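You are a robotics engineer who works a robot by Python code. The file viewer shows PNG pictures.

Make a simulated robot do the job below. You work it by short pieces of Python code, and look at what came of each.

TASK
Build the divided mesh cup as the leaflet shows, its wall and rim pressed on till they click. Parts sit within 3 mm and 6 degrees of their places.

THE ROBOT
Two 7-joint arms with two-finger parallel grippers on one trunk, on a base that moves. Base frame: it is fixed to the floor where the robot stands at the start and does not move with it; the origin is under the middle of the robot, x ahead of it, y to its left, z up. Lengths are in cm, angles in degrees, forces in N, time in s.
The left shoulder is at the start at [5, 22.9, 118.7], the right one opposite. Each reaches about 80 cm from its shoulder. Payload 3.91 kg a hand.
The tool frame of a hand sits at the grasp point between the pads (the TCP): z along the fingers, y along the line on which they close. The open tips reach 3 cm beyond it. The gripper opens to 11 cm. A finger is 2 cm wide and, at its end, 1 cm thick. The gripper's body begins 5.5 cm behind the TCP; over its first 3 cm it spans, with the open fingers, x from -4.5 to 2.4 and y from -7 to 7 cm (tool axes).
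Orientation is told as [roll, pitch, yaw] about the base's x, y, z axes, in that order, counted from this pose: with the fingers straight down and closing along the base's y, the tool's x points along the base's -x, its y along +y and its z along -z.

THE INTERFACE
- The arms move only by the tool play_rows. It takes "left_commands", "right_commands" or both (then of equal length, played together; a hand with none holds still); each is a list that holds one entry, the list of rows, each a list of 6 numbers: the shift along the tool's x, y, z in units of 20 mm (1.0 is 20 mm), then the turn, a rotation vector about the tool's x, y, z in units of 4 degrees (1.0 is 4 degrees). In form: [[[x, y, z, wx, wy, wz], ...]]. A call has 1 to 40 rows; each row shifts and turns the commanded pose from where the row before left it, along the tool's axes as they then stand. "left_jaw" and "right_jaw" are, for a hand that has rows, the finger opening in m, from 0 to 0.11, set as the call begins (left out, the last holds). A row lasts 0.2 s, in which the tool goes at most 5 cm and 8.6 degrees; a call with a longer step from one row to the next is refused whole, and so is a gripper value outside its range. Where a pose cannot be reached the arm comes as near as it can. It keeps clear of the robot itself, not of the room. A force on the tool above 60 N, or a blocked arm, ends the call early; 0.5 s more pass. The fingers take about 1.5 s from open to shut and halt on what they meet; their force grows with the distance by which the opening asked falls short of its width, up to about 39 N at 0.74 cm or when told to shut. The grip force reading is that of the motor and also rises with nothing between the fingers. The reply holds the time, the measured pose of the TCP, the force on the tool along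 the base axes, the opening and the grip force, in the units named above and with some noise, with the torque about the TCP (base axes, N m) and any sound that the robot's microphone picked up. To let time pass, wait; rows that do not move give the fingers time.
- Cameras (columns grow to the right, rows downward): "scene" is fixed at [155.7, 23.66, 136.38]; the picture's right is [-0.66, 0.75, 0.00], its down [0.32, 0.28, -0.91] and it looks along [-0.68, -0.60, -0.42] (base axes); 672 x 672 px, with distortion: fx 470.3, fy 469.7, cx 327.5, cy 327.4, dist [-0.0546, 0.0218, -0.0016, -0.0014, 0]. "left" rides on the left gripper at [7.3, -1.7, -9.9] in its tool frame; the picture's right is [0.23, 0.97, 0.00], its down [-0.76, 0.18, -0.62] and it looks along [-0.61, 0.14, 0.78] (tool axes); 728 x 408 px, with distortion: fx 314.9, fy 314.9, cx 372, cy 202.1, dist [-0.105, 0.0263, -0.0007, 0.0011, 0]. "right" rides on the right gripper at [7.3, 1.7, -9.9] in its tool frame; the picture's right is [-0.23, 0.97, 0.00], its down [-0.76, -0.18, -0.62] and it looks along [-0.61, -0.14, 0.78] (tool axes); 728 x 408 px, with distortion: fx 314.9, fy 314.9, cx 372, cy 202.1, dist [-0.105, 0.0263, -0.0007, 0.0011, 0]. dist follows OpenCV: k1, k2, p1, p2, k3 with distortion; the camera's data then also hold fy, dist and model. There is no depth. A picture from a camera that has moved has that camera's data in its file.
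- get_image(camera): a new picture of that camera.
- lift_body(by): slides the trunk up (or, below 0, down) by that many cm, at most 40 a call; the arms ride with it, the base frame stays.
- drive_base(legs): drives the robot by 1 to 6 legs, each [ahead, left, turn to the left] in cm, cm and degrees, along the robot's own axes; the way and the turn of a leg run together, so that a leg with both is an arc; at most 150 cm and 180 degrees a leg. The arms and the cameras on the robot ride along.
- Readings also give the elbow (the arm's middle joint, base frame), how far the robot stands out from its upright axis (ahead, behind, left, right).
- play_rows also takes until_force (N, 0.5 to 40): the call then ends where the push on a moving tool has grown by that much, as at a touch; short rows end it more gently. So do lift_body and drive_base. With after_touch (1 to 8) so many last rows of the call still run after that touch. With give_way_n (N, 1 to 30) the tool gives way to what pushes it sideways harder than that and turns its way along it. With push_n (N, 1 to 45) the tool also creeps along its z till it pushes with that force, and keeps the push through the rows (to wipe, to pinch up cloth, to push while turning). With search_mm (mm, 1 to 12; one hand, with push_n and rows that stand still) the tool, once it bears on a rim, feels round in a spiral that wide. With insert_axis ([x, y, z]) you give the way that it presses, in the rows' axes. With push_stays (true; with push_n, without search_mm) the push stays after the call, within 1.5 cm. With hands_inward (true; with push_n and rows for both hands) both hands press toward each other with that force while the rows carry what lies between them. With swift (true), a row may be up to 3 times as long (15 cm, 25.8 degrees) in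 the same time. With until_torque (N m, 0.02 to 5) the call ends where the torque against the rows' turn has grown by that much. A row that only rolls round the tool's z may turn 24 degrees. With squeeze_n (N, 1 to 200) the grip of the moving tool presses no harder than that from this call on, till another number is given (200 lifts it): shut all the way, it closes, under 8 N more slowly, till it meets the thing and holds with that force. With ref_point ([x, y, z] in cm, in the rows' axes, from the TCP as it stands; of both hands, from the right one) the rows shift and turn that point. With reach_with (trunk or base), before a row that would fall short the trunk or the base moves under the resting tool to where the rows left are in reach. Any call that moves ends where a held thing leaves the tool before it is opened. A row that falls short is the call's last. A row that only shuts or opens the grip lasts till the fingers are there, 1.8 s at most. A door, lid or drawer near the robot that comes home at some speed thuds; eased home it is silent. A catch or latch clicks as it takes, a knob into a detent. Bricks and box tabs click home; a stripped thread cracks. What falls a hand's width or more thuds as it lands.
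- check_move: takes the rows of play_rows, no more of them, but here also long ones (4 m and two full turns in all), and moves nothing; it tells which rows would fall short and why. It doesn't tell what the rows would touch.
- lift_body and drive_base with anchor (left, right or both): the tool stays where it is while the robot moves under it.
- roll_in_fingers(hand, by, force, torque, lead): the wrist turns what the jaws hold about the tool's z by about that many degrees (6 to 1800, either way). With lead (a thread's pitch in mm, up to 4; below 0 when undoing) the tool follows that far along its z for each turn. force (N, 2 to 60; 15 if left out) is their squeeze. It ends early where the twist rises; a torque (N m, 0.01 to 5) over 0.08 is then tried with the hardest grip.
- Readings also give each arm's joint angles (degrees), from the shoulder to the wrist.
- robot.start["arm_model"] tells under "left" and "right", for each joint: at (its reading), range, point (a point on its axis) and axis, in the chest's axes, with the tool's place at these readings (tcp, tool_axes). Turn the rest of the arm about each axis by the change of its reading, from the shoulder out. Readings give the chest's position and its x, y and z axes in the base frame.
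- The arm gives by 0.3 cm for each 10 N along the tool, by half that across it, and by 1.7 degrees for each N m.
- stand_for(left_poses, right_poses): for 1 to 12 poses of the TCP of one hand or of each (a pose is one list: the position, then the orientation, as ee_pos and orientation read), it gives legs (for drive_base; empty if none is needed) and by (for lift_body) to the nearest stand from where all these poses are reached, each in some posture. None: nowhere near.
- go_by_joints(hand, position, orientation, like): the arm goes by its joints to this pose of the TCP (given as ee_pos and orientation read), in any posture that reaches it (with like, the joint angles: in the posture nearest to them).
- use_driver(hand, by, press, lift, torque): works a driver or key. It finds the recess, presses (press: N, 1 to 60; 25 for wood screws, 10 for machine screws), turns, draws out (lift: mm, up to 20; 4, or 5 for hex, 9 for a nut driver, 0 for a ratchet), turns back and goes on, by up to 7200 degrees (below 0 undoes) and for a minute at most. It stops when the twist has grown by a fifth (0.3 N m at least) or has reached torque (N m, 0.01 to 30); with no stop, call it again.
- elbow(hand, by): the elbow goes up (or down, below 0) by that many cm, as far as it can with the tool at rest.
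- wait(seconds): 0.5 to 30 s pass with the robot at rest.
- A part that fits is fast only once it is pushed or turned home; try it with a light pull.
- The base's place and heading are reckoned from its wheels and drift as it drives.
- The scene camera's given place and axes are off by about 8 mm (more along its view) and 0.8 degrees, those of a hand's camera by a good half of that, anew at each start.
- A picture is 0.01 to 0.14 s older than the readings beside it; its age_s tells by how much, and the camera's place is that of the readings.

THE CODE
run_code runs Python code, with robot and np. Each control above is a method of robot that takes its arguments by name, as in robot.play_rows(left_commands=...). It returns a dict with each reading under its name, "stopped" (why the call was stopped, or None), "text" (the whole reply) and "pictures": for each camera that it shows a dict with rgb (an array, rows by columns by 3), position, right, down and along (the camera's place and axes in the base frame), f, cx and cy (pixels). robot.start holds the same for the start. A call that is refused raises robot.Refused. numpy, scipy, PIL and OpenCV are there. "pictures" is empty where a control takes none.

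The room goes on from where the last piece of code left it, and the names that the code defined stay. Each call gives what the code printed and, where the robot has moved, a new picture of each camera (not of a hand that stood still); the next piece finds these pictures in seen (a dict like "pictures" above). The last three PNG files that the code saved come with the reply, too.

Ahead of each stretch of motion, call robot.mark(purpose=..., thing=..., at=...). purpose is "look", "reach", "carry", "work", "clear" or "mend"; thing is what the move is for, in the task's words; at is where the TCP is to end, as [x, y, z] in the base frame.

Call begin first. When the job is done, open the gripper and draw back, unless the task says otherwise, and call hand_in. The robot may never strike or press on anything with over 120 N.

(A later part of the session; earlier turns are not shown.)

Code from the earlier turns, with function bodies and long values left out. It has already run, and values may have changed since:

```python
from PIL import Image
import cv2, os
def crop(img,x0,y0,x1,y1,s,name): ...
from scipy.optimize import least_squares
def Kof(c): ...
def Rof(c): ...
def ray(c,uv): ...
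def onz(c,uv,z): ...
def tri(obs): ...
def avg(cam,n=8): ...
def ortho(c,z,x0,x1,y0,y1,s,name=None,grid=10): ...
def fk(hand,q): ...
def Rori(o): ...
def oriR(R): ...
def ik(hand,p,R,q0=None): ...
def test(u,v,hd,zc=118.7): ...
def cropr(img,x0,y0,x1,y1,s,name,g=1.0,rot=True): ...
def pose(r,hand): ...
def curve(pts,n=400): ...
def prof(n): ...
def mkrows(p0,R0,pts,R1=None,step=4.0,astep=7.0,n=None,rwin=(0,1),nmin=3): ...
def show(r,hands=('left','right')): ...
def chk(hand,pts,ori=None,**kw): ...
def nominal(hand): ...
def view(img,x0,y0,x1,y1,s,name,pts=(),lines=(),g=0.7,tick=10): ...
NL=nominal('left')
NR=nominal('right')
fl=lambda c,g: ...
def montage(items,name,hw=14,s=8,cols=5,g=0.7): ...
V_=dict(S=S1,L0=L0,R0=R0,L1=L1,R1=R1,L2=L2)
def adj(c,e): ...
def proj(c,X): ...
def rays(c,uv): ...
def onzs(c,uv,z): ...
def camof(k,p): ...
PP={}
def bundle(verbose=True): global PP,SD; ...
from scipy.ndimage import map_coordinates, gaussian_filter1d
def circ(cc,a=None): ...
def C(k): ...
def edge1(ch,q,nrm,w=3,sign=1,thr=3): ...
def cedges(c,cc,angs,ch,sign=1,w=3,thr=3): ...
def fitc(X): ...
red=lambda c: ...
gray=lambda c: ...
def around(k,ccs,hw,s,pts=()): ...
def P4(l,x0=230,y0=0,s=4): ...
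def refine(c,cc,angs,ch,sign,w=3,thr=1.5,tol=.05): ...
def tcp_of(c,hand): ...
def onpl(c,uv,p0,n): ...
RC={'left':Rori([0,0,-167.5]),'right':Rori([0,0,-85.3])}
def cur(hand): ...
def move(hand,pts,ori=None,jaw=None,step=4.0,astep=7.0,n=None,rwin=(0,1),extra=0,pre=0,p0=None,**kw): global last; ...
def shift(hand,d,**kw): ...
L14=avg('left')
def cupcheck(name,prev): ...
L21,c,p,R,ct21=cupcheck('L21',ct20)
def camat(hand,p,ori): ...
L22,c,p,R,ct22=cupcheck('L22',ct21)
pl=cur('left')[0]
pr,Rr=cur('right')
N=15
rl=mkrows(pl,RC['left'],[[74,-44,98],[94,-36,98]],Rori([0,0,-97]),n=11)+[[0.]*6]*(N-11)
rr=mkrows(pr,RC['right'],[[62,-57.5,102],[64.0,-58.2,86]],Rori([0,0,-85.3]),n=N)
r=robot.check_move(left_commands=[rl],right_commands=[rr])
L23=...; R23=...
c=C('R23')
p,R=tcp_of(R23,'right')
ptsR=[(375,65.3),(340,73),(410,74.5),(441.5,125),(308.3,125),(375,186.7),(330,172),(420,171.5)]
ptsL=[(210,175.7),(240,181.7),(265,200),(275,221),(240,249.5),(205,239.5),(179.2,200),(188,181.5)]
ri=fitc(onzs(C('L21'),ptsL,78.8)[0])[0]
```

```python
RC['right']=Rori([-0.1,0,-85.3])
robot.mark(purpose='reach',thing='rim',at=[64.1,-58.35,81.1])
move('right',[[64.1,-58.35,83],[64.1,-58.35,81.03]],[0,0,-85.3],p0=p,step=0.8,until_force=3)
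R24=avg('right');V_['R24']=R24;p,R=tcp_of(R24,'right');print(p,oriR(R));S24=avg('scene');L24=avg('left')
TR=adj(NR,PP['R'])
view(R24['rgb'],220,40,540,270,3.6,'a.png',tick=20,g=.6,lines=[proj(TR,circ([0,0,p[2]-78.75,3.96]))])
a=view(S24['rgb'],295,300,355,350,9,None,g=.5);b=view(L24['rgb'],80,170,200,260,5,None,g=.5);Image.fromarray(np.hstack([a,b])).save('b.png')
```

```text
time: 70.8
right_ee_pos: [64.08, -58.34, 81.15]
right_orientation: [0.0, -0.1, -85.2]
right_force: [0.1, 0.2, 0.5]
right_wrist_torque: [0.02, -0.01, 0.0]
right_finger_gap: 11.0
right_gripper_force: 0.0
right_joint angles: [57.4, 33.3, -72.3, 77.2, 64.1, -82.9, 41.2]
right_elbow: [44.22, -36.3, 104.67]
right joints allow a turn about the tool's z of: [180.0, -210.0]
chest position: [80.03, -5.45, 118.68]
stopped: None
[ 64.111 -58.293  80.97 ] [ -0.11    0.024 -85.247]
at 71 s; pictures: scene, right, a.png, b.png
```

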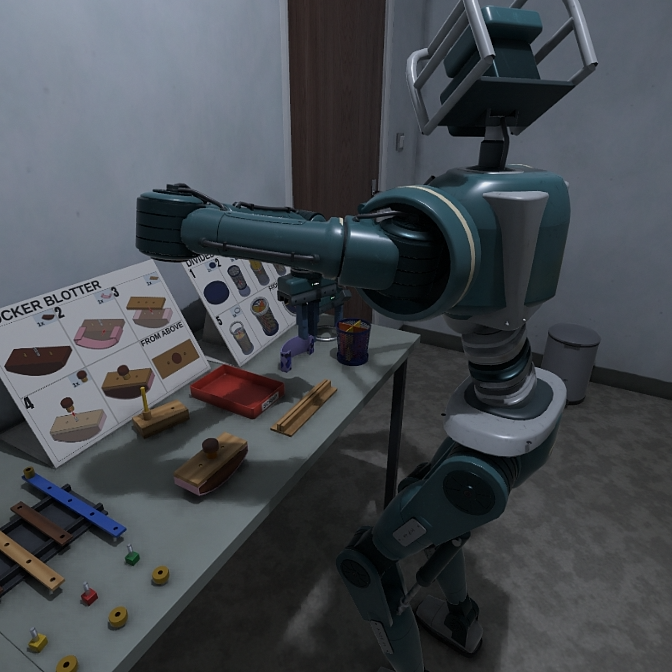

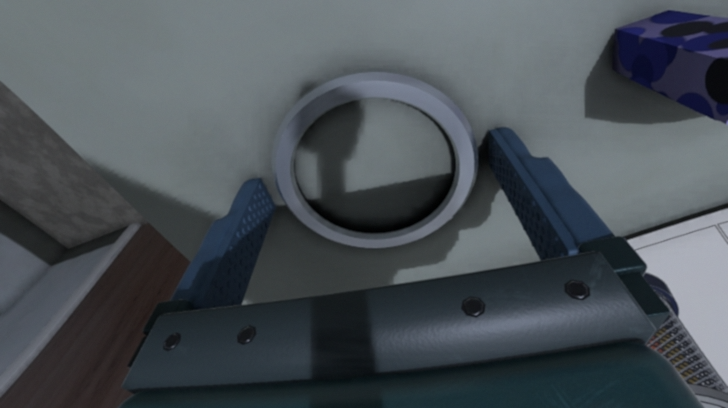

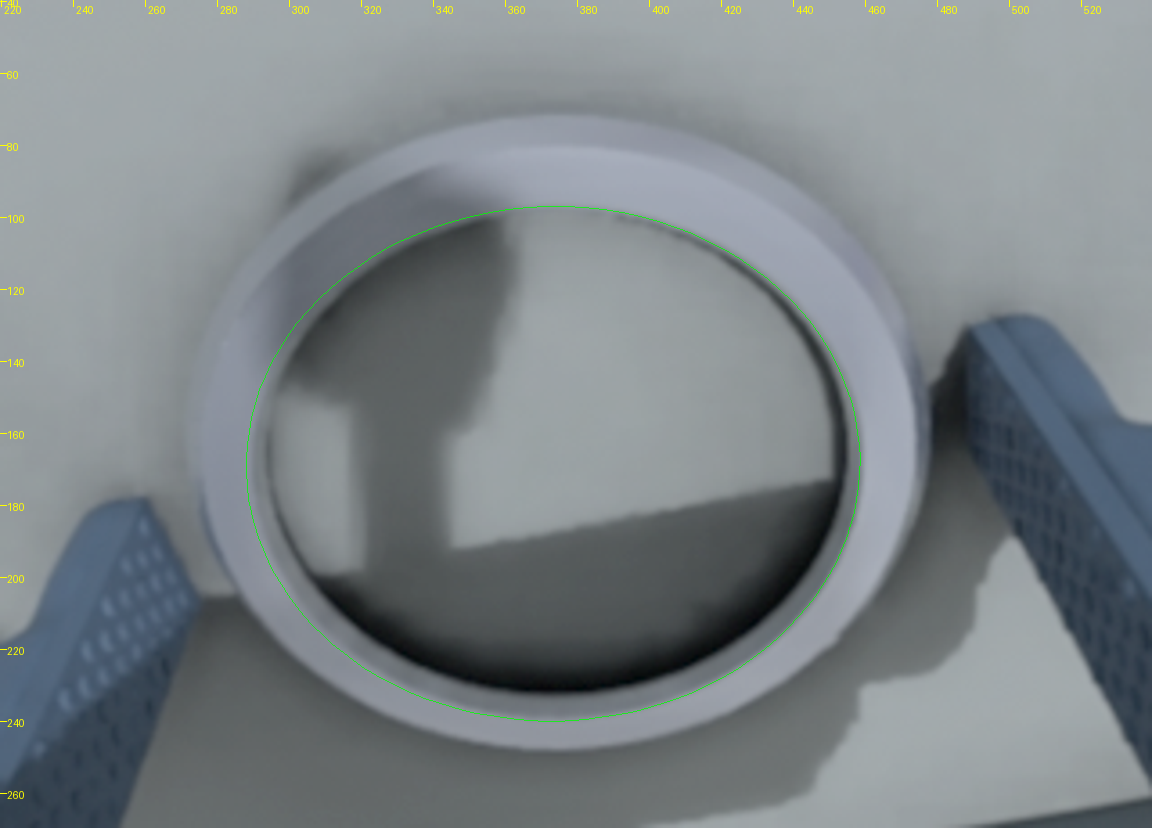

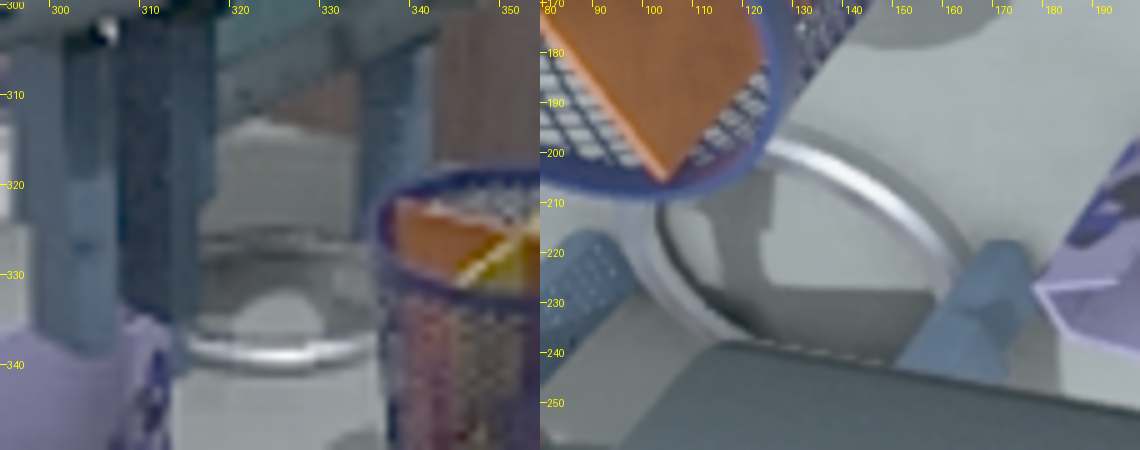

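```python
last=robot.play_rows(right_commands=[[[0.]*6]],right_jaw=0.0,squeeze_n=30);show(last,('right',))
R25=avg('right');p,R=cur('right')
path=[[p[0],p[1],88],[65,-56,95],[70.15,-43.25,95],[70.15,-43.25,92.0]]
c_,s_=curve([p]+path);print(c_[::33])
r=chk('right',path,step=2.5)
if 'every row' in r['text'] and 9.2<last['right_finger_gap']<9.9:
    robot.mark(purpose='carry',thing='rim',at=[70.15,-43.25,92.0])
    move('right',path,p0=p,step=2.5)
    R26=avg('right');L26=avg('left');S26=avg('scene');V_.update(R26=R26,L26=L26);p,R=tcp_of(R26,'right');print(p,oriR(R))
    view(R26['rgb'],240,20,510,270,4,'a.png',tick=20,g=.6,lines=[proj(TR,circ([0,0,2.22,3.96])),proj(C('R26'),circ([70.15,-43.2,87.45,4.5]))])
    a=view(S26['rgb'],320,295,385,370,8,None,g=.5);b=view(L26['rgb'],0,70,190,270,3,None,g=.5);Image.fromarray(np.hstack([a,b])).save('b.png')
```

```text
time: 71.8
right_ee_pos: [64.09, -58.34, 81.15]
right_orientation: [0.1, -0.1, -85.2]
right_force: [-1.0, 0.0, 0.7]
right_mean force: [-0.11, 0.22, -0.04]
right_wrist_torque: [-0.01, 0.04, 0.06]
right_finger_gap: 9.62
right_gripper_force: 26.9
right_joint angles: [57.4, 33.3, -72.3, 77.2, 64.1, -82.8, 41.2]
right_elbow: [44.22, -36.3, 104.67]
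right joints allow a turn about the tool's z of: [180.0, -210.0]
chest position: [80.02, -5.45, 118.68]
stopped: None
[[ 64.118 -58.296  80.972]
 [ 64.146 -58.225  84.242]
 [ 64.227 -58.013  87.078]
 [ 64.363 -57.66   89.48 ]
 [ 64.553 -57.165  91.447]
 [ 64.895 -56.293  92.982]
 [ 65.5   -54.777  94.085]
 [ 66.368 -52.618  94.758]
 [ 67.498 -49.816  94.999]
 [ 68.635 -47.     94.837]
 [ 69.457 -44.966  94.305]
 [ 69.961 -43.717  93.404]
 [ 70.149 -43.253  92.134]]
14 every row is in reach
time: 74.9
right_ee_pos: [70.21, -43.23, 92.23]
right_orientation: [0.0, -0.1, -85.2]
right_force: [0.5, 0.6, -0.8]
right_wrist_torque: [0.01, 0.01, 0.01]
right_finger_gap: 9.62
right_gripper_force: 26.4
right_joint angles: [58.5, 38.4, -69.7, 119.2, 68.3, -101.1, 74.1]
right_elbow: [41.78, -35.98, 106.33]
right joints allow a turn about the tool's z of: [100.0, -250.0]
chest position: [80.0, -5.42, 118.92]
stopped: None
[ 70.309 -43.118  92.254] [ -0.141  -0.    -85.226]
at 75 s; pictures: scene, right, a.png, b.png
```

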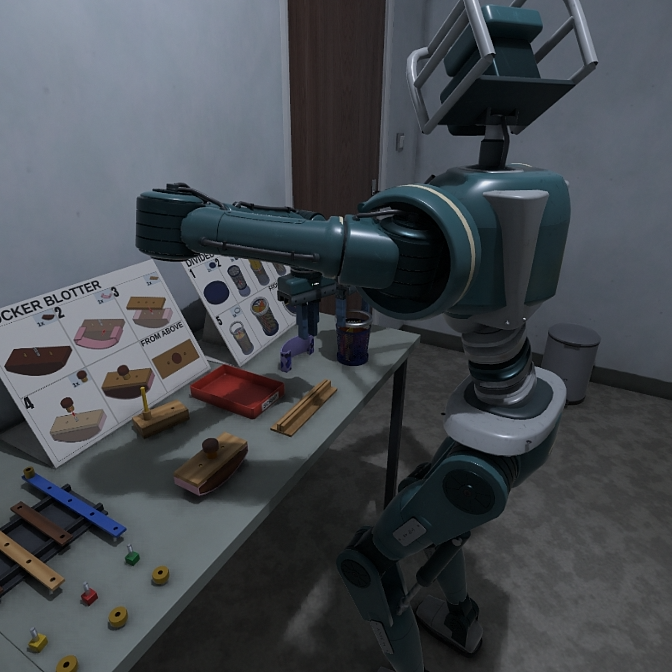

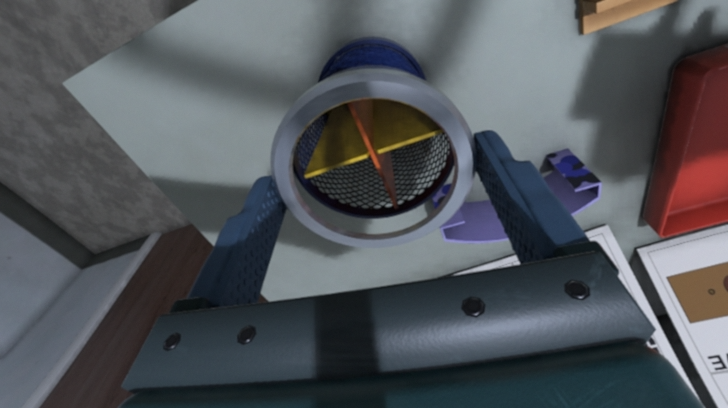

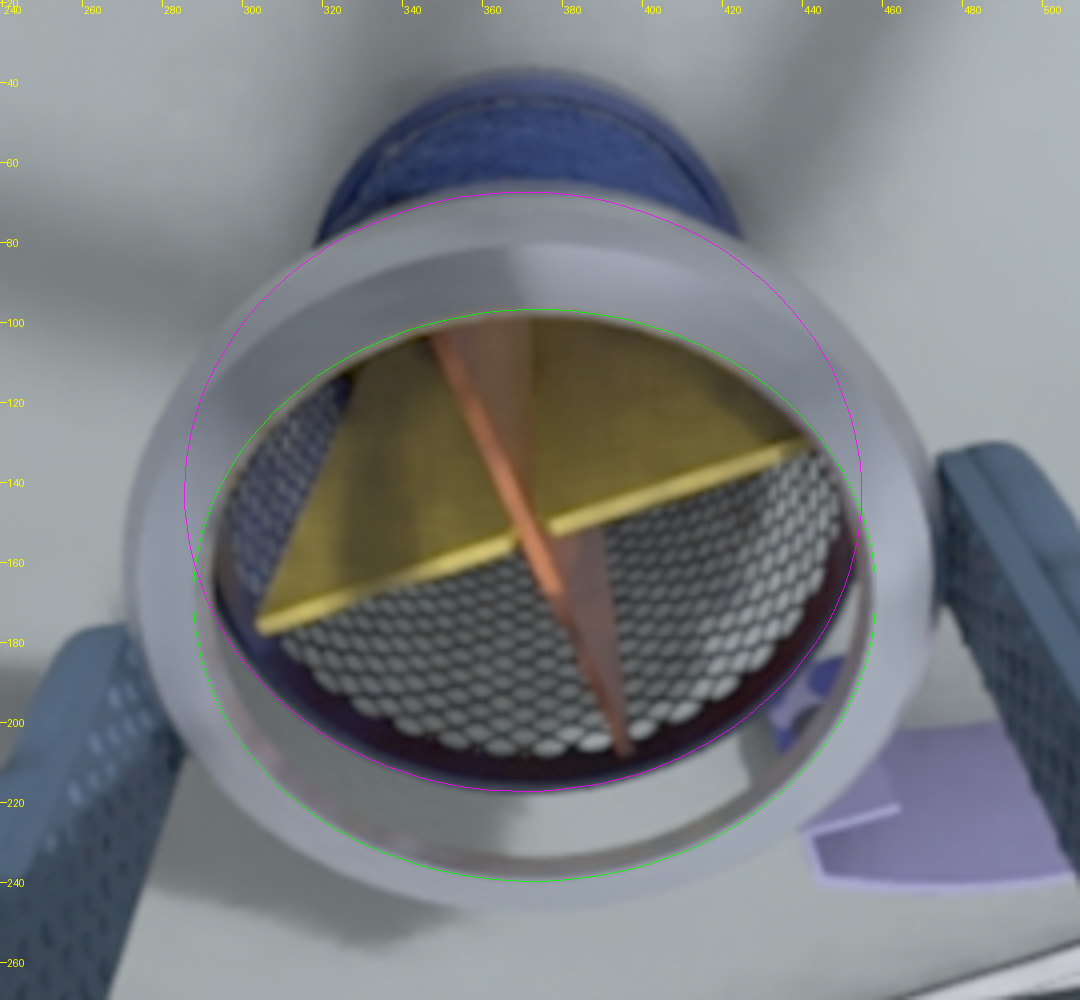

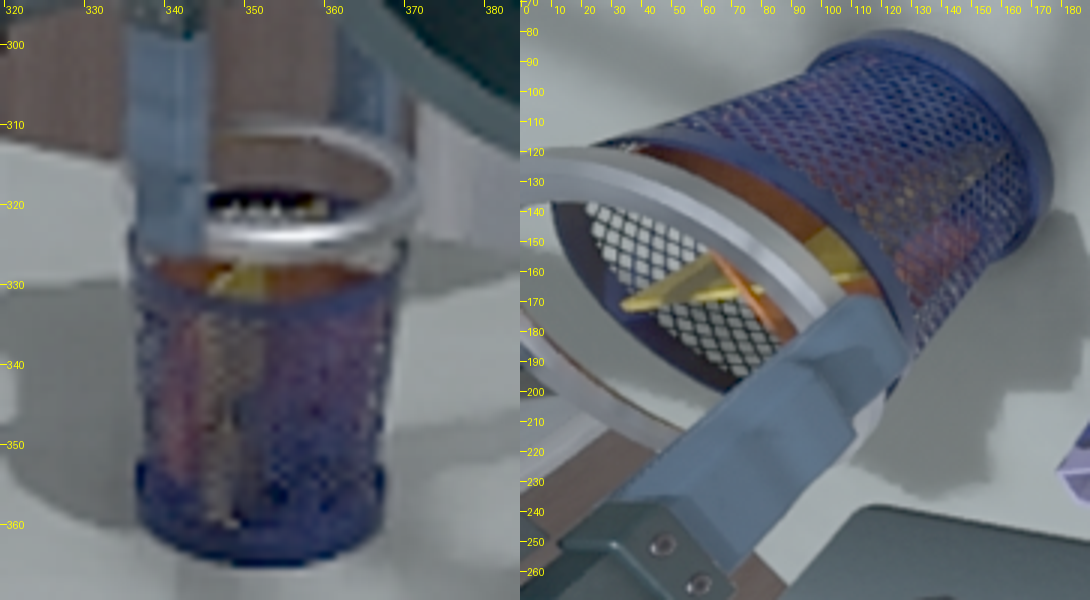

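```python
def fixr(c,uv,z,r,c0):
    X=onzs(c,uv,z)[0];s=least_squares(lambda q:np.hypot(X[:,0]-q[0],X[:,1]-q[1])-r,c0[:2],loss='soft_l1',f_scale=.02);return np.r_[s.x,z,r],s.fun.std()
c=C('R26');c0=np.array([70.15,-43.2,87.45,4.5])
uv=cedges(c,c0,np.r_[np.arange(195,290,4),np.arange(325,345,4)],L26['rgb'][...,1]*0.+R26['rgb'][...,1],1,3)
cc,e=fixr(c,uv,87.45,4.5,c0);print(cc,e,fitc(onzs(c,uv,87.45)[0])[0],'in tool',(cc[:3]-p)@R)
print('cross',(onzs(c,[(371.8,153.2)],87.3)[0]-p)@R)
b0=np.array([70.15,-43.2,77.9,4.13]);uvb=cedges(c,b0,np.arange(20,150,5),red(R26),1,3);bb_,e=fixr(c,uvb,77.9,4.13,b0);print('base',(bb_[:3]-p)@R,e)
# rim in the hand: outer edge of its flat top and inner edge
for nm,im in (('24',R24),('25',R25),('26',R26)):
    u=cedges(TR,[0,-.05,2.62,3.96],np.arange(95,265,5),gray(im),0,3);q,e=fixr(TR,u,2.62,3.96,np.zeros(2));print(nm,'inner low',q,e,len(u))
    u=cedges(TR,[0,-.05,2.22,3.96],np.arange(-50,60,5),gray(im),1,3);q,e=fixr(TR,u,2.22,3.96,np.zeros(2));print(nm,'inner top',q,e,len(u))
rc=p+R@[0,-.03,0]
view(L26['rgb'],0,70,190,260,6,'a.png',g=.55,lines=[proj(C('L26'),circ(x)) for x in (cc,[rc[0],rc[1],p[2]-3.07,4.85],[rc[0],rc[1],p[2]-2.22,3.96])])
```

```text
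[ 70.235 -43.265  87.45    4.5  ] 0.00953998703226553 [ 70.236 -43.253  87.45    4.51 ] in tool [-0.14  -0.074  4.804]
cross [[-0.121 -0.08   4.954]]
base [-0.128 -0.039 14.354] 0.05065505477981411
24 inner low [0.146 0.029 2.62  3.96 ] 0.030217216957978466 29
24 inner top [-0.05  0.06  2.22  3.96] 0.026046706435433796 18
25 inner low [0.146 0.023 2.62  3.96 ] 0.04341639065366575 32
25 inner top [-0.055  0.013  2.22   3.96 ] 0.028592693791360497 21
26 inner low [ 0.084 -0.023  2.62   3.96 ] 0.08632971327531375 18
26 inner top [-0.08   0.009  2.22   3.96 ] 0.01901880105931667 21
at 75 s; pictures: a.png
```

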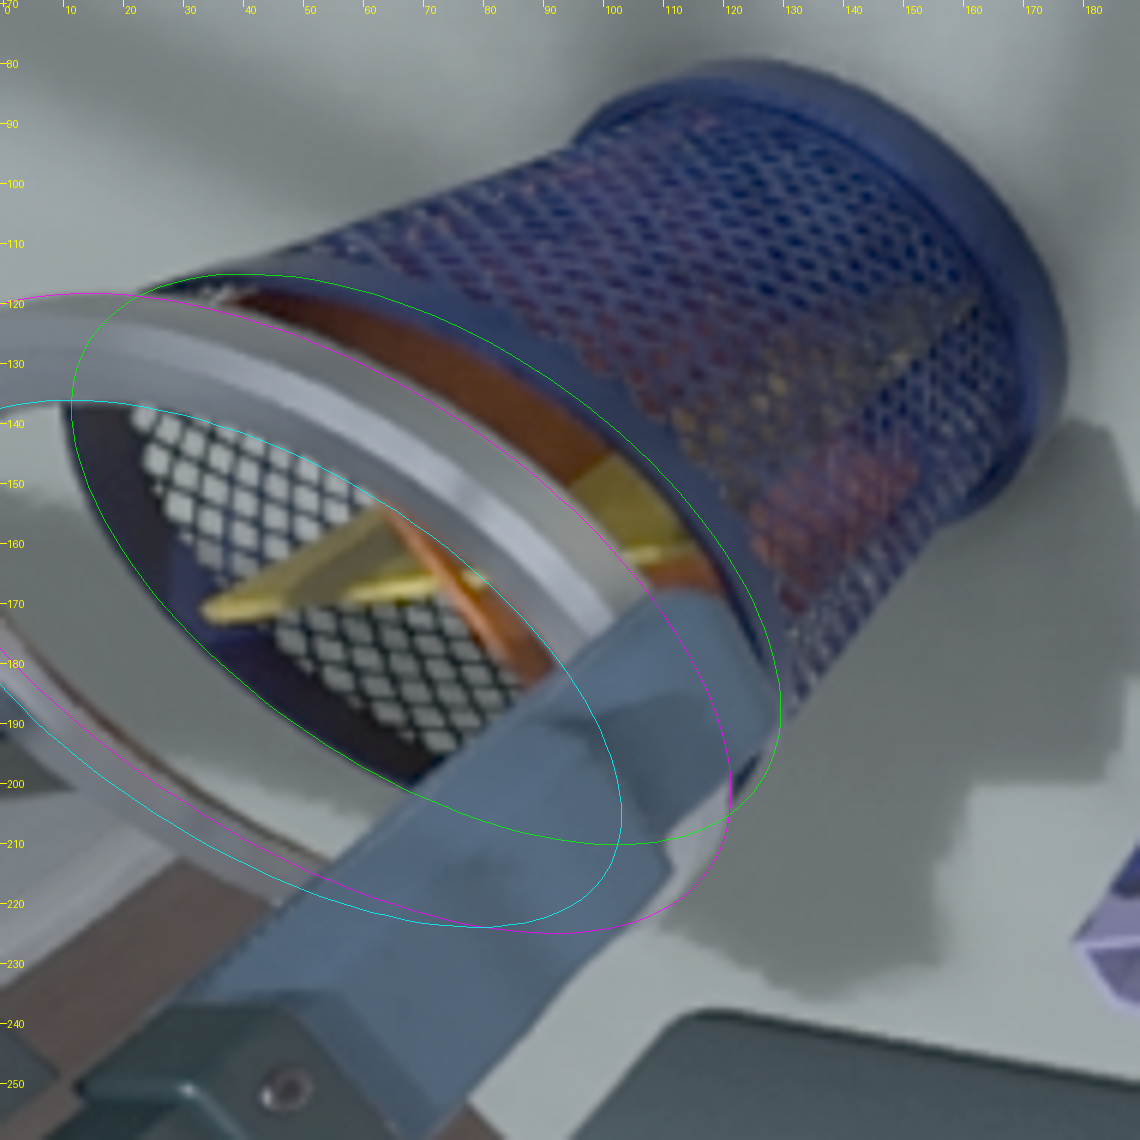

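```python
d=R@[-0.15,-0.07,0];d[2]=-1.35
robot.mark(purpose='carry',thing='rim',at=[70.2,-43.3,90.2])
shift('right',d,step=0.5,until_force=3)
R27=avg('right');L27=avg('left');V_.update(R27=R27,L27=L27);p,R=tcp_of(R27,'right');print(p,oriR(R));c=C('R27')
uv=cedges(c,cc,np.arange(225,300,4),R27['rgb'][...,1]*1.,1,3);c2,e=fixr(c,uv,87.45,4.5,cc);print(c2,e,'in tool',(c2[:3]-p)@R)
uvb=cedges(c,bb_,np.arange(30,140,5),red(R27),1,3);b2,e=fixr(c,uvb,77.9,4.13,b0);print('base',(b2[:3]-p)@R,e)
view(R27['rgb'],240,20,510,270,4,'a.png',tick=10,g=.6,pts=proj(TR,[0.03,0,p[2]-87.3]))
view(L27['rgb'],0,70,190,260,5,'b.png',g=.55)
```

```text
time: 75.9
right_ee_pos: [70.13, -43.36, 90.83]
right_orientation: [0.0, -0.1, -85.2]
right_force: [0.3, 0.1, -0.3]
right_wrist_torque: [-0.02, -0.02, -0.01]
right_finger_gap: 9.62
right_gripper_force: 26.3
right_joint angles: [57.2, 38.5, -70.6, 118.1, 66.6, -99.6, 73.1]
right_elbow: [41.59, -35.35, 105.86]
right joints allow a turn about the tool's z of: [100.0, -250.0]
chest position: [80.0, -5.43, 118.92]
stopped: None
[ 70.157 -43.42   90.823] [ -0.113  -0.077 -85.291]
[ 70.145 -43.246  87.45    4.5  ] 0.008534891972684243 in tool [0.178 0.009 3.373]
base [ 0.088  0.055 12.923] 0.05523665979277426
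at 76 s; pictures: scene, right, a.png, b.png
```

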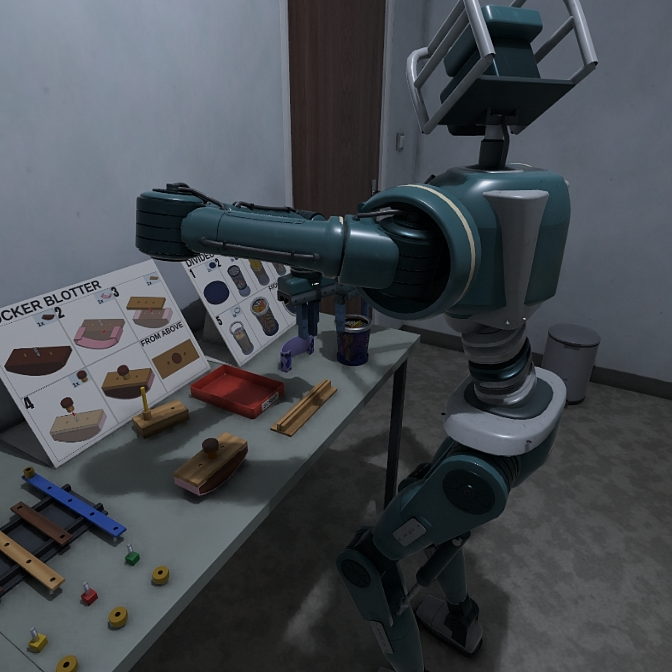

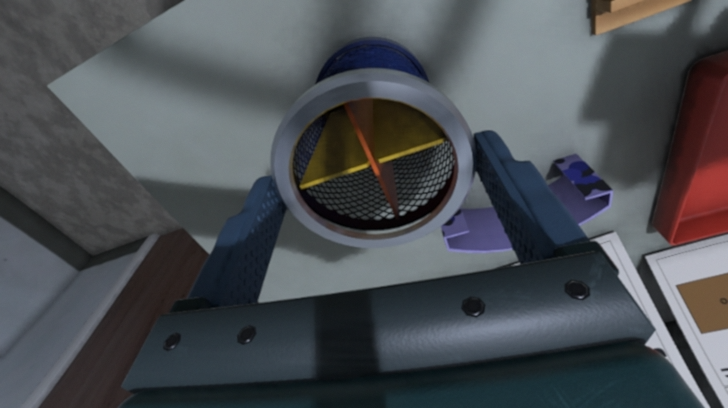

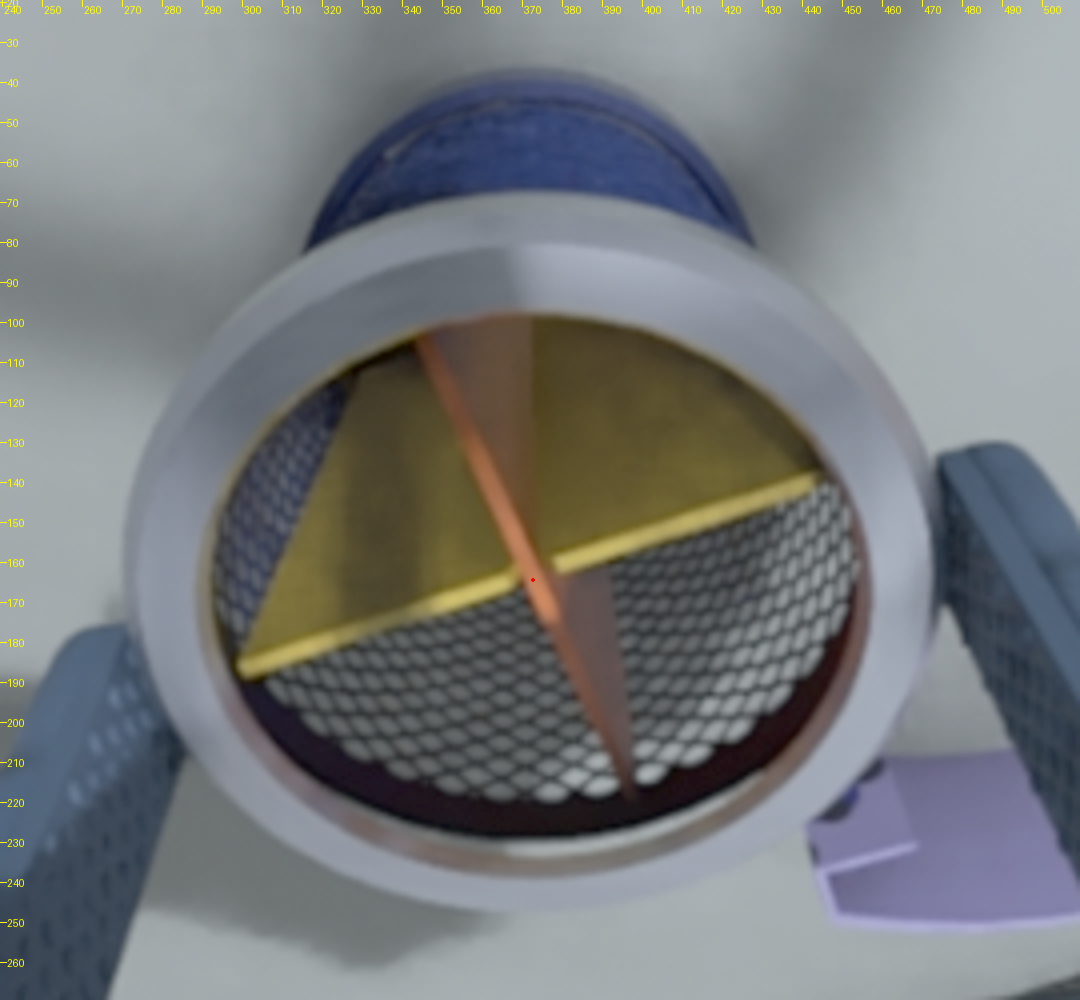

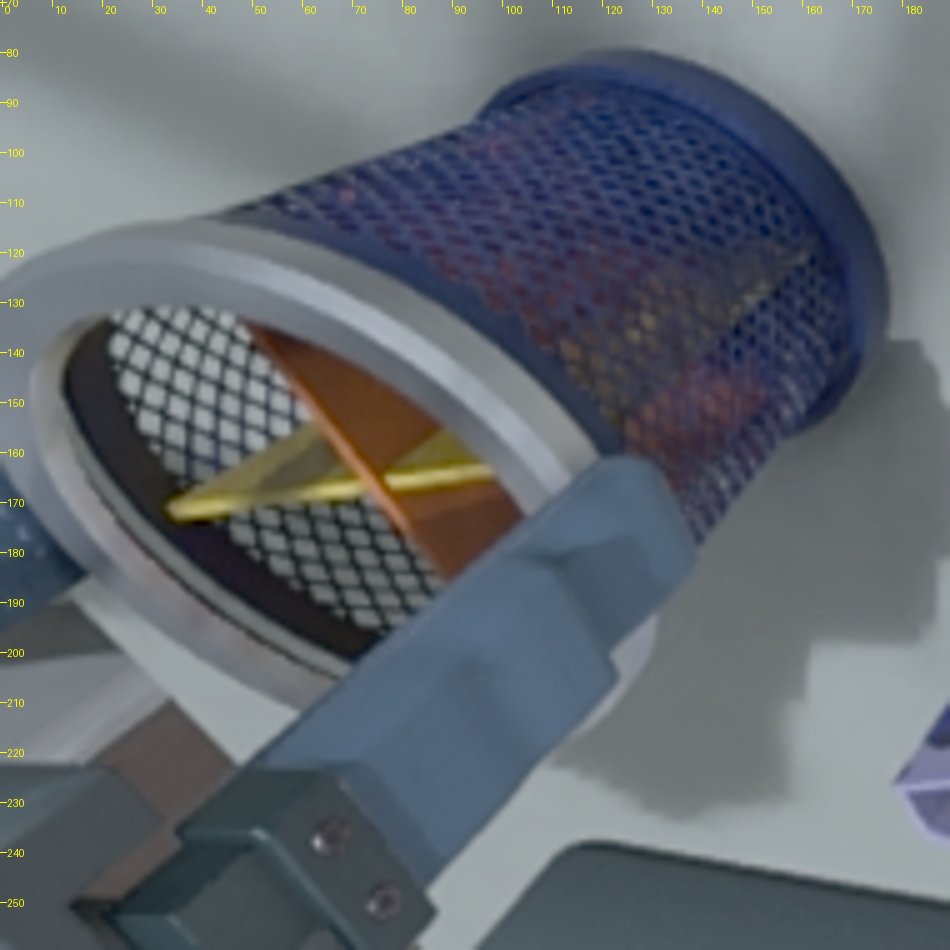

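```python
d1=R@[0.06,0.0,0];d1[2]=-0.1;d=R@[0.06,0.0,0];d[2]=-1.3
robot.mark(purpose='work',thing='rim',at=[70.15,-43.3,90.0])
move('right',[d1,d],p0=np.zeros(3),step=0.17,until_force=7)
R28=avg('right');L28=avg('left');V_.update(R28=R28,L28=L28);p,R=tcp_of(R28,'right');print(p,oriR(R));c=C('R28')
view(R28['rgb'],240,20,510,270,4,'a.png',tick=10,g=.6,pts=proj(TR,[0.03,0,p[2]-87.3]))
view(L28['rgb'],0,70,190,260,5,'b.png',g=.55)
```

```text
time: 77.5
right_ee_pos: [70.28, -43.4, 90.71]
right_orientation: [0.1, -0.1, -85.2]
right_force: [0.2, -0.4, 1.4]
right_wrist_torque: [-0.03, -0.07, 0.01]
right_finger_gap: 9.62
right_gripper_force: 26.2
right_joint angles: [56.9, 38.7, -70.6, 118.2, 66.3, -99.3, 73.0]
right_elbow: [41.55, -35.17, 105.67]
right joints allow a turn about the tool's z of: [100.0, -250.0]
chest position: [80.0, -5.41, 118.91]
stopped in row 5 (right hand): the force on the tool changed by as much as was asked; the commanded pose now lies on the row's line, as far along as the tool got
stopped: stopped in row 5 (right hand): the force on the tool changed by as much as was asked; the commanded pose now lies on the row's line, as far along as the tool got
[ 70.176 -43.278  90.665] [  0.073  -0.135 -85.244]
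at 78 s; pictures: scene, a.png, b.png
```

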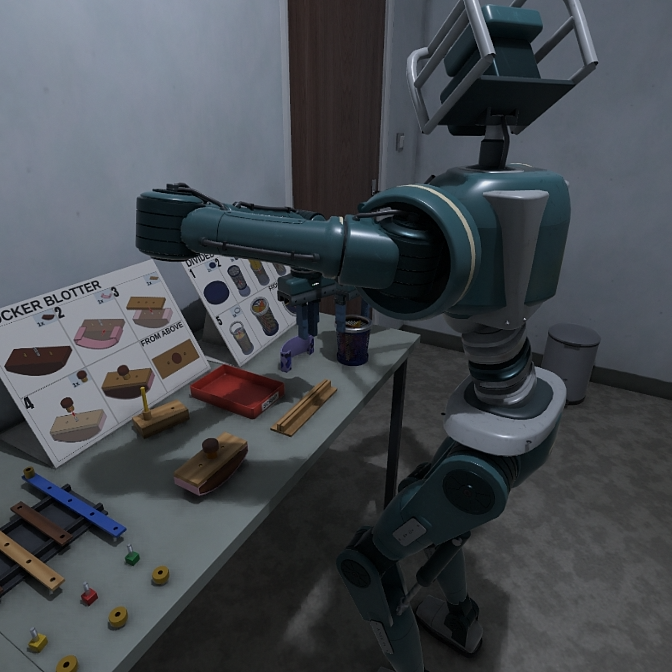

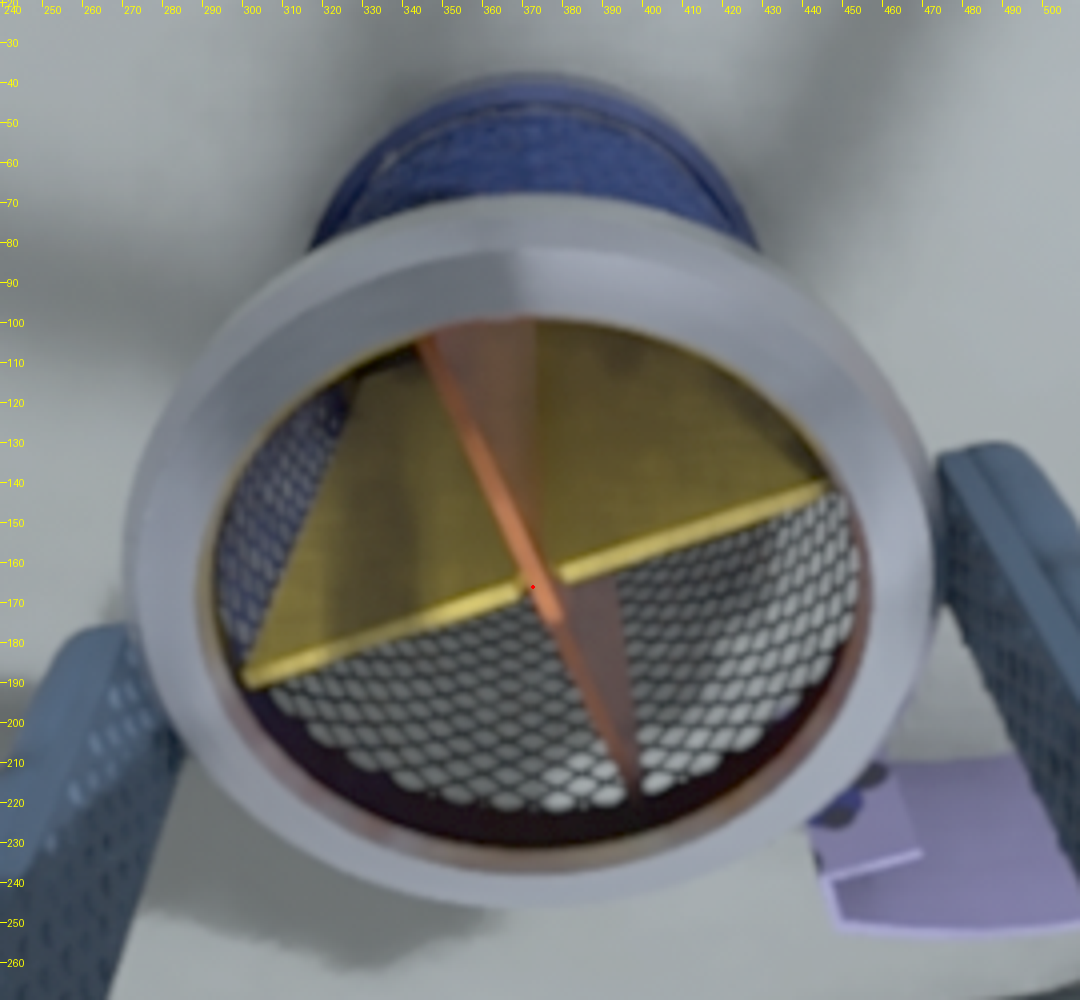

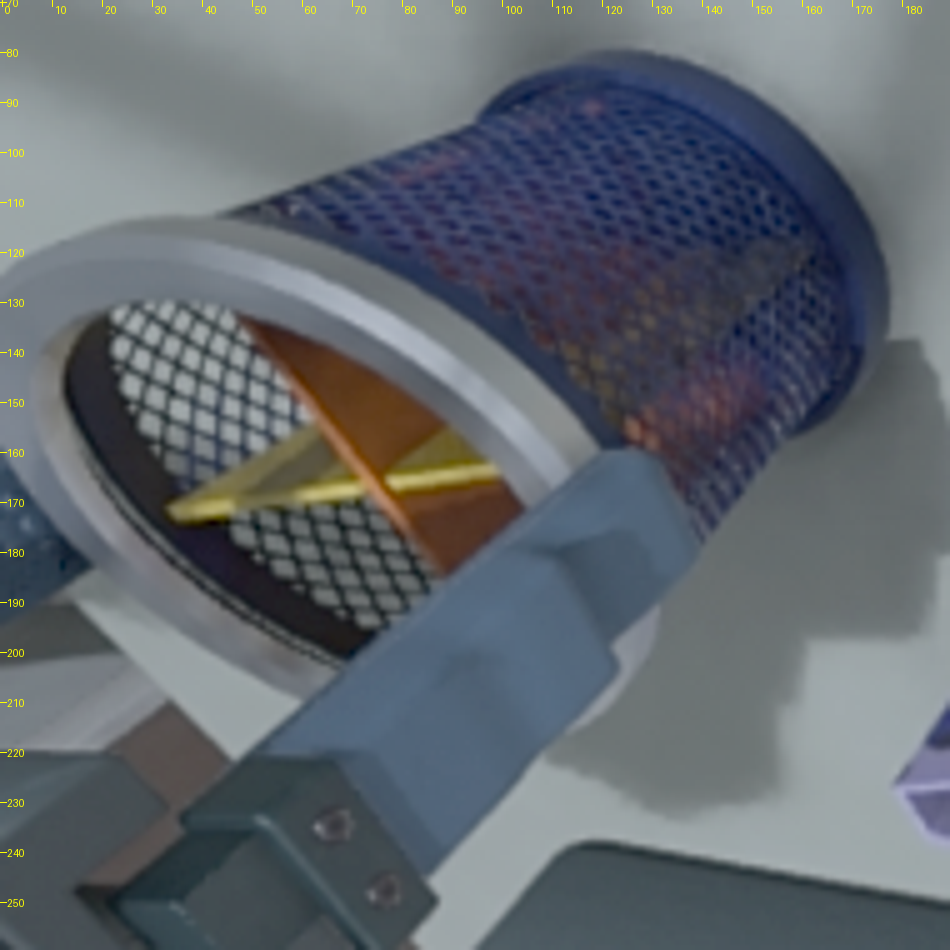

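```python
def crossing(im,c0):
    # centre lines of the yellow and the orange top edges
    a=im['rgb'].astype(float);out=[]
    for ch,dirv,rng in ((a[...,1],np.array([0.951,-0.31]),np.r_[-60:-10:3,12:60:3]),(a[...,0]-a[...,1]*.6,np.array([0.43,0.903]),np.r_[-50:10:3])):
        n=np.array([-dirv[1],dirv[0]]);pts=[]
        for s in rng:
            t=np.arange(-5,5.01,.1);q=np.array(c0)+s*dirv
            v=gaussian_filter1d(map_coordinates(ch,[q[1]+t*n[1],q[0]+t*n[0]],order=1),12);pts.append(q+t[np.argmax(v)]*n)
        pts=np.array(pts);m=pts.mean(0);out.append((m,np.linalg.svd(pts-m)[2][0]))
    (m1,d1),(m2,d2)=out;s=np.linalg.solve(np.c_[d1,-d2],m2-m1);return m1+s[0]*d1
for k,c0_ in (('R26',(371.8,153.2)),('R27',(372.6,162.7)),('R28',(374,165))):
    q=crossing(V_[k],c0_);pp,RR=tcp_of(V_[k],'right');print(k,q,(onzs(C(k),[q],87.3)[0]-pp)@RR)
    uvb=cedges(C(k),bb_,np.r_[20:55:3,130:160:3],red(V_[k]),1,3);b2,e=fixr(C(k),uvb,78.9,4.13,b0);print('   base',(b2[:3]-pp)@RR,e)
    u=cedges(TR,[0,0,2.22,3.9],np.arange(-70,75,5),V_[k]['rgb'][...,2]*1.,1,3);q,e=fixr(TR,u,2.22,3.9,np.zeros(2));print('   rim',q,e,fitc(onzs(TR,u,2.22)[0])[0])
# left camera: cup top before, rim now
cl=C('L23');u=cedges(cl,cc,np.arange(125,275,5),red(L23),1,3);print('L cup',fitc(onzs(cl,u,87.45)[0])[0],fixr(cl,u,87.45,4.5,cc))
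ccL=fixr(cl,u,87.45,4.5,cc)[0]
view(L23['rgb'],0,100,145,225,7.5,'a.png',g=.55,pts=u,lines=[proj(cl,circ(ccL))])
print(tcp_of(L23,'left')[0],tcp_of(L28,'left')[0],cv2.phaseCorrelate(gray(L23)[10:120,250:520],gray(L28)[10:120,250:520]))
view(L28['rgb'],0,100,145,225,7.5,'b.png',g=.55,lines=[proj(C('L28'),circ(x)) for x in (ccL,[ccL[0],ccL[1],87.6,4.83],[ccL[0],ccL[1],88.45,3.9])])
```

```text
R26 [371.97  153.514] [[-0.142 -0.076  4.954]]
   base [-0.071 -0.03  13.354] 0.011847598330114286
   rim [-0.008  0.034  2.22   3.9  ] 0.03197201378979335 [0.061 0.041 2.22  3.842]
R27 [372.457 162.921] [[0.13  0.004 3.523]]
   base [ 0.162  0.043 11.923] 0.02022661901891007
   rim [ 0.012 -0.008  2.22   3.9  ] 0.022715875642176406 [-0.016 -0.007  2.22   3.922]
R28 [374.07  165.258] [[0.075 0.072 3.365]]
   base [ 0.1    0.091 11.765] 0.014752492892484143
   rim [-0.02  -0.009  2.22   3.9  ] 0.022920303978627442 [-0.057 -0.013  2.22   3.931]
L cup [ 70.106 -43.225  87.45    4.473] (array([ 70.138, -43.213,  87.45 ,   4.5  ]), np.float64(0.010222535200965216))
[ 93.717 -35.954  97.972] [ 93.716 -35.932  97.97 ] ((0.07562994750855978, 0.24620244814036596), 0.9261298106981748)
at 78 s; pictures: a.png, b.png
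```

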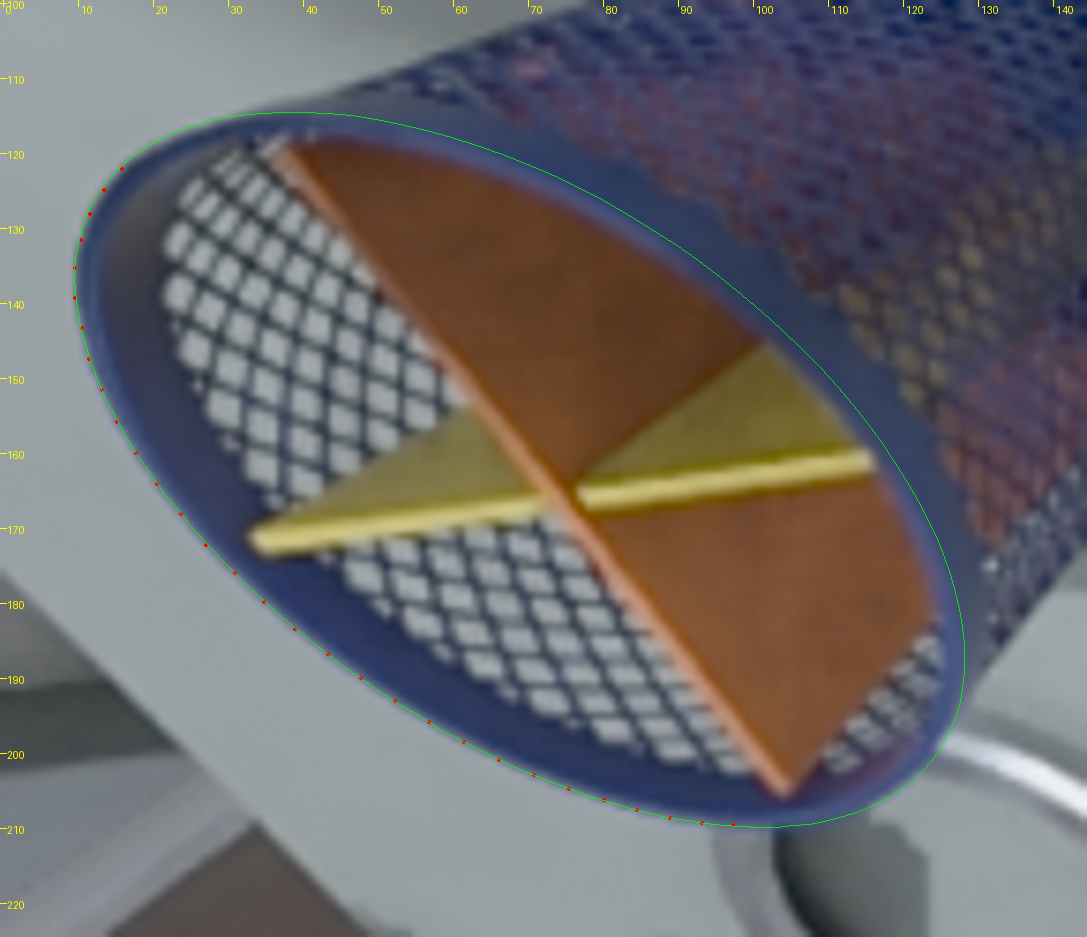

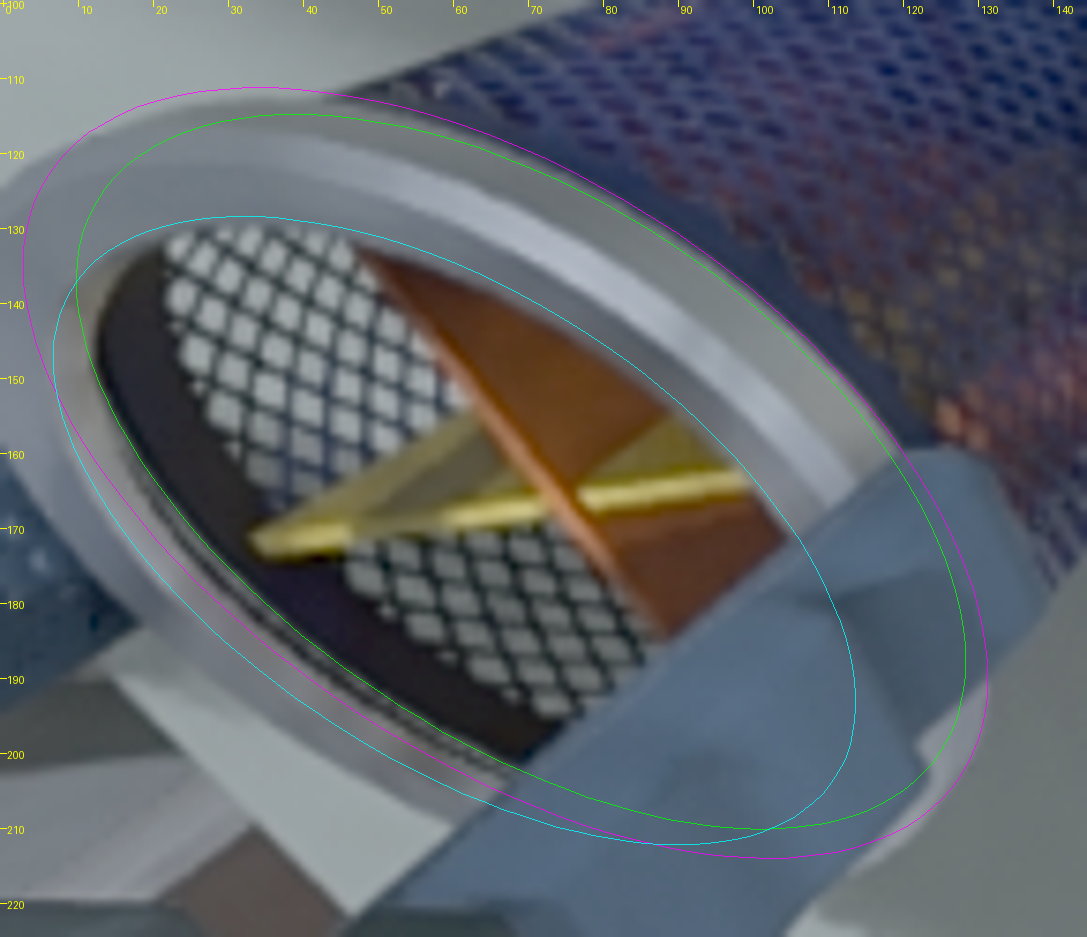

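```python
d=R@[0.09,0.07,0];d[2]=0.06
shift('right',d,n=2,extra=1)
def rimcheck(k,c0):
    im=avg('right');V_[k]=im;q=crossing(im,c0);q=crossing(im,q);pp,RR=tcp_of(im,'right');print(k,pp,oriR(RR),q,'cross in tool',(onzs(C(k),[q],87.3)[0]-pp)@RR)
    uvb=cedges(C(k),bb_,np.r_[20:55:3,130:160:3],red(im),1,3);b2,e=fixr(C(k),uvb,78.9,4.13,b0);print('   base',(b2[:3]-pp)@RR,e)
    u=cedges(TR,[0,0,2.22,3.9],np.arange(-70,75,5),im['rgb'][...,2]*1.,1,3);print('   rim',fixr(TR,u,2.22,3.9,np.zeros(2)))
    return pp,RR
p,R=rimcheck('R29',(372.6,166))
L29=avg('left');V_['L29']=L29
view(L29['rgb'],0,100,145,225,7.5,'b.png',g=.55,lines=[proj(C('L29'),circ(x)) for x in (ccL,[ccL[0],ccL[1],p[2]-3.07,4.83],[ccL[0],ccL[1],p[2]-2.22,3.9])])
```

```text
time: 78.2
right_ee_pos: [70.18, -43.24, 90.72]
right_orientation: [0.1, -0.1, -85.2]
right_force: [0.6, -0.3, -0.6]
right_wrist_torque: [-0.01, -0.01, -0.01]
right_finger_gap: 9.62
right_gripper_force: 25.9
right_joint angles: [56.9, 38.7, -70.7, 118.5, 66.3, -99.5, 73.3]
right_elbow: [41.55, -35.17, 105.67]
right joints allow a turn about the tool's z of: [100.0, -250.0]
chest position: [80.0, -5.42, 118.91]
stopped: None
R29 [ 70.333 -43.13   90.709] [ -0.046  -0.137 -85.257] [373.681 167.623] cross in tool [[-0.082  0.017  3.409]]
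   base [-0.022  0.052 11.809] 0.040427696213810045
   rim (array([-0.022,  0.   ,  2.22 ,  3.9  ]), np.float64(0.025993955093221544))
at 78 s; pictures: scene, b.png
```

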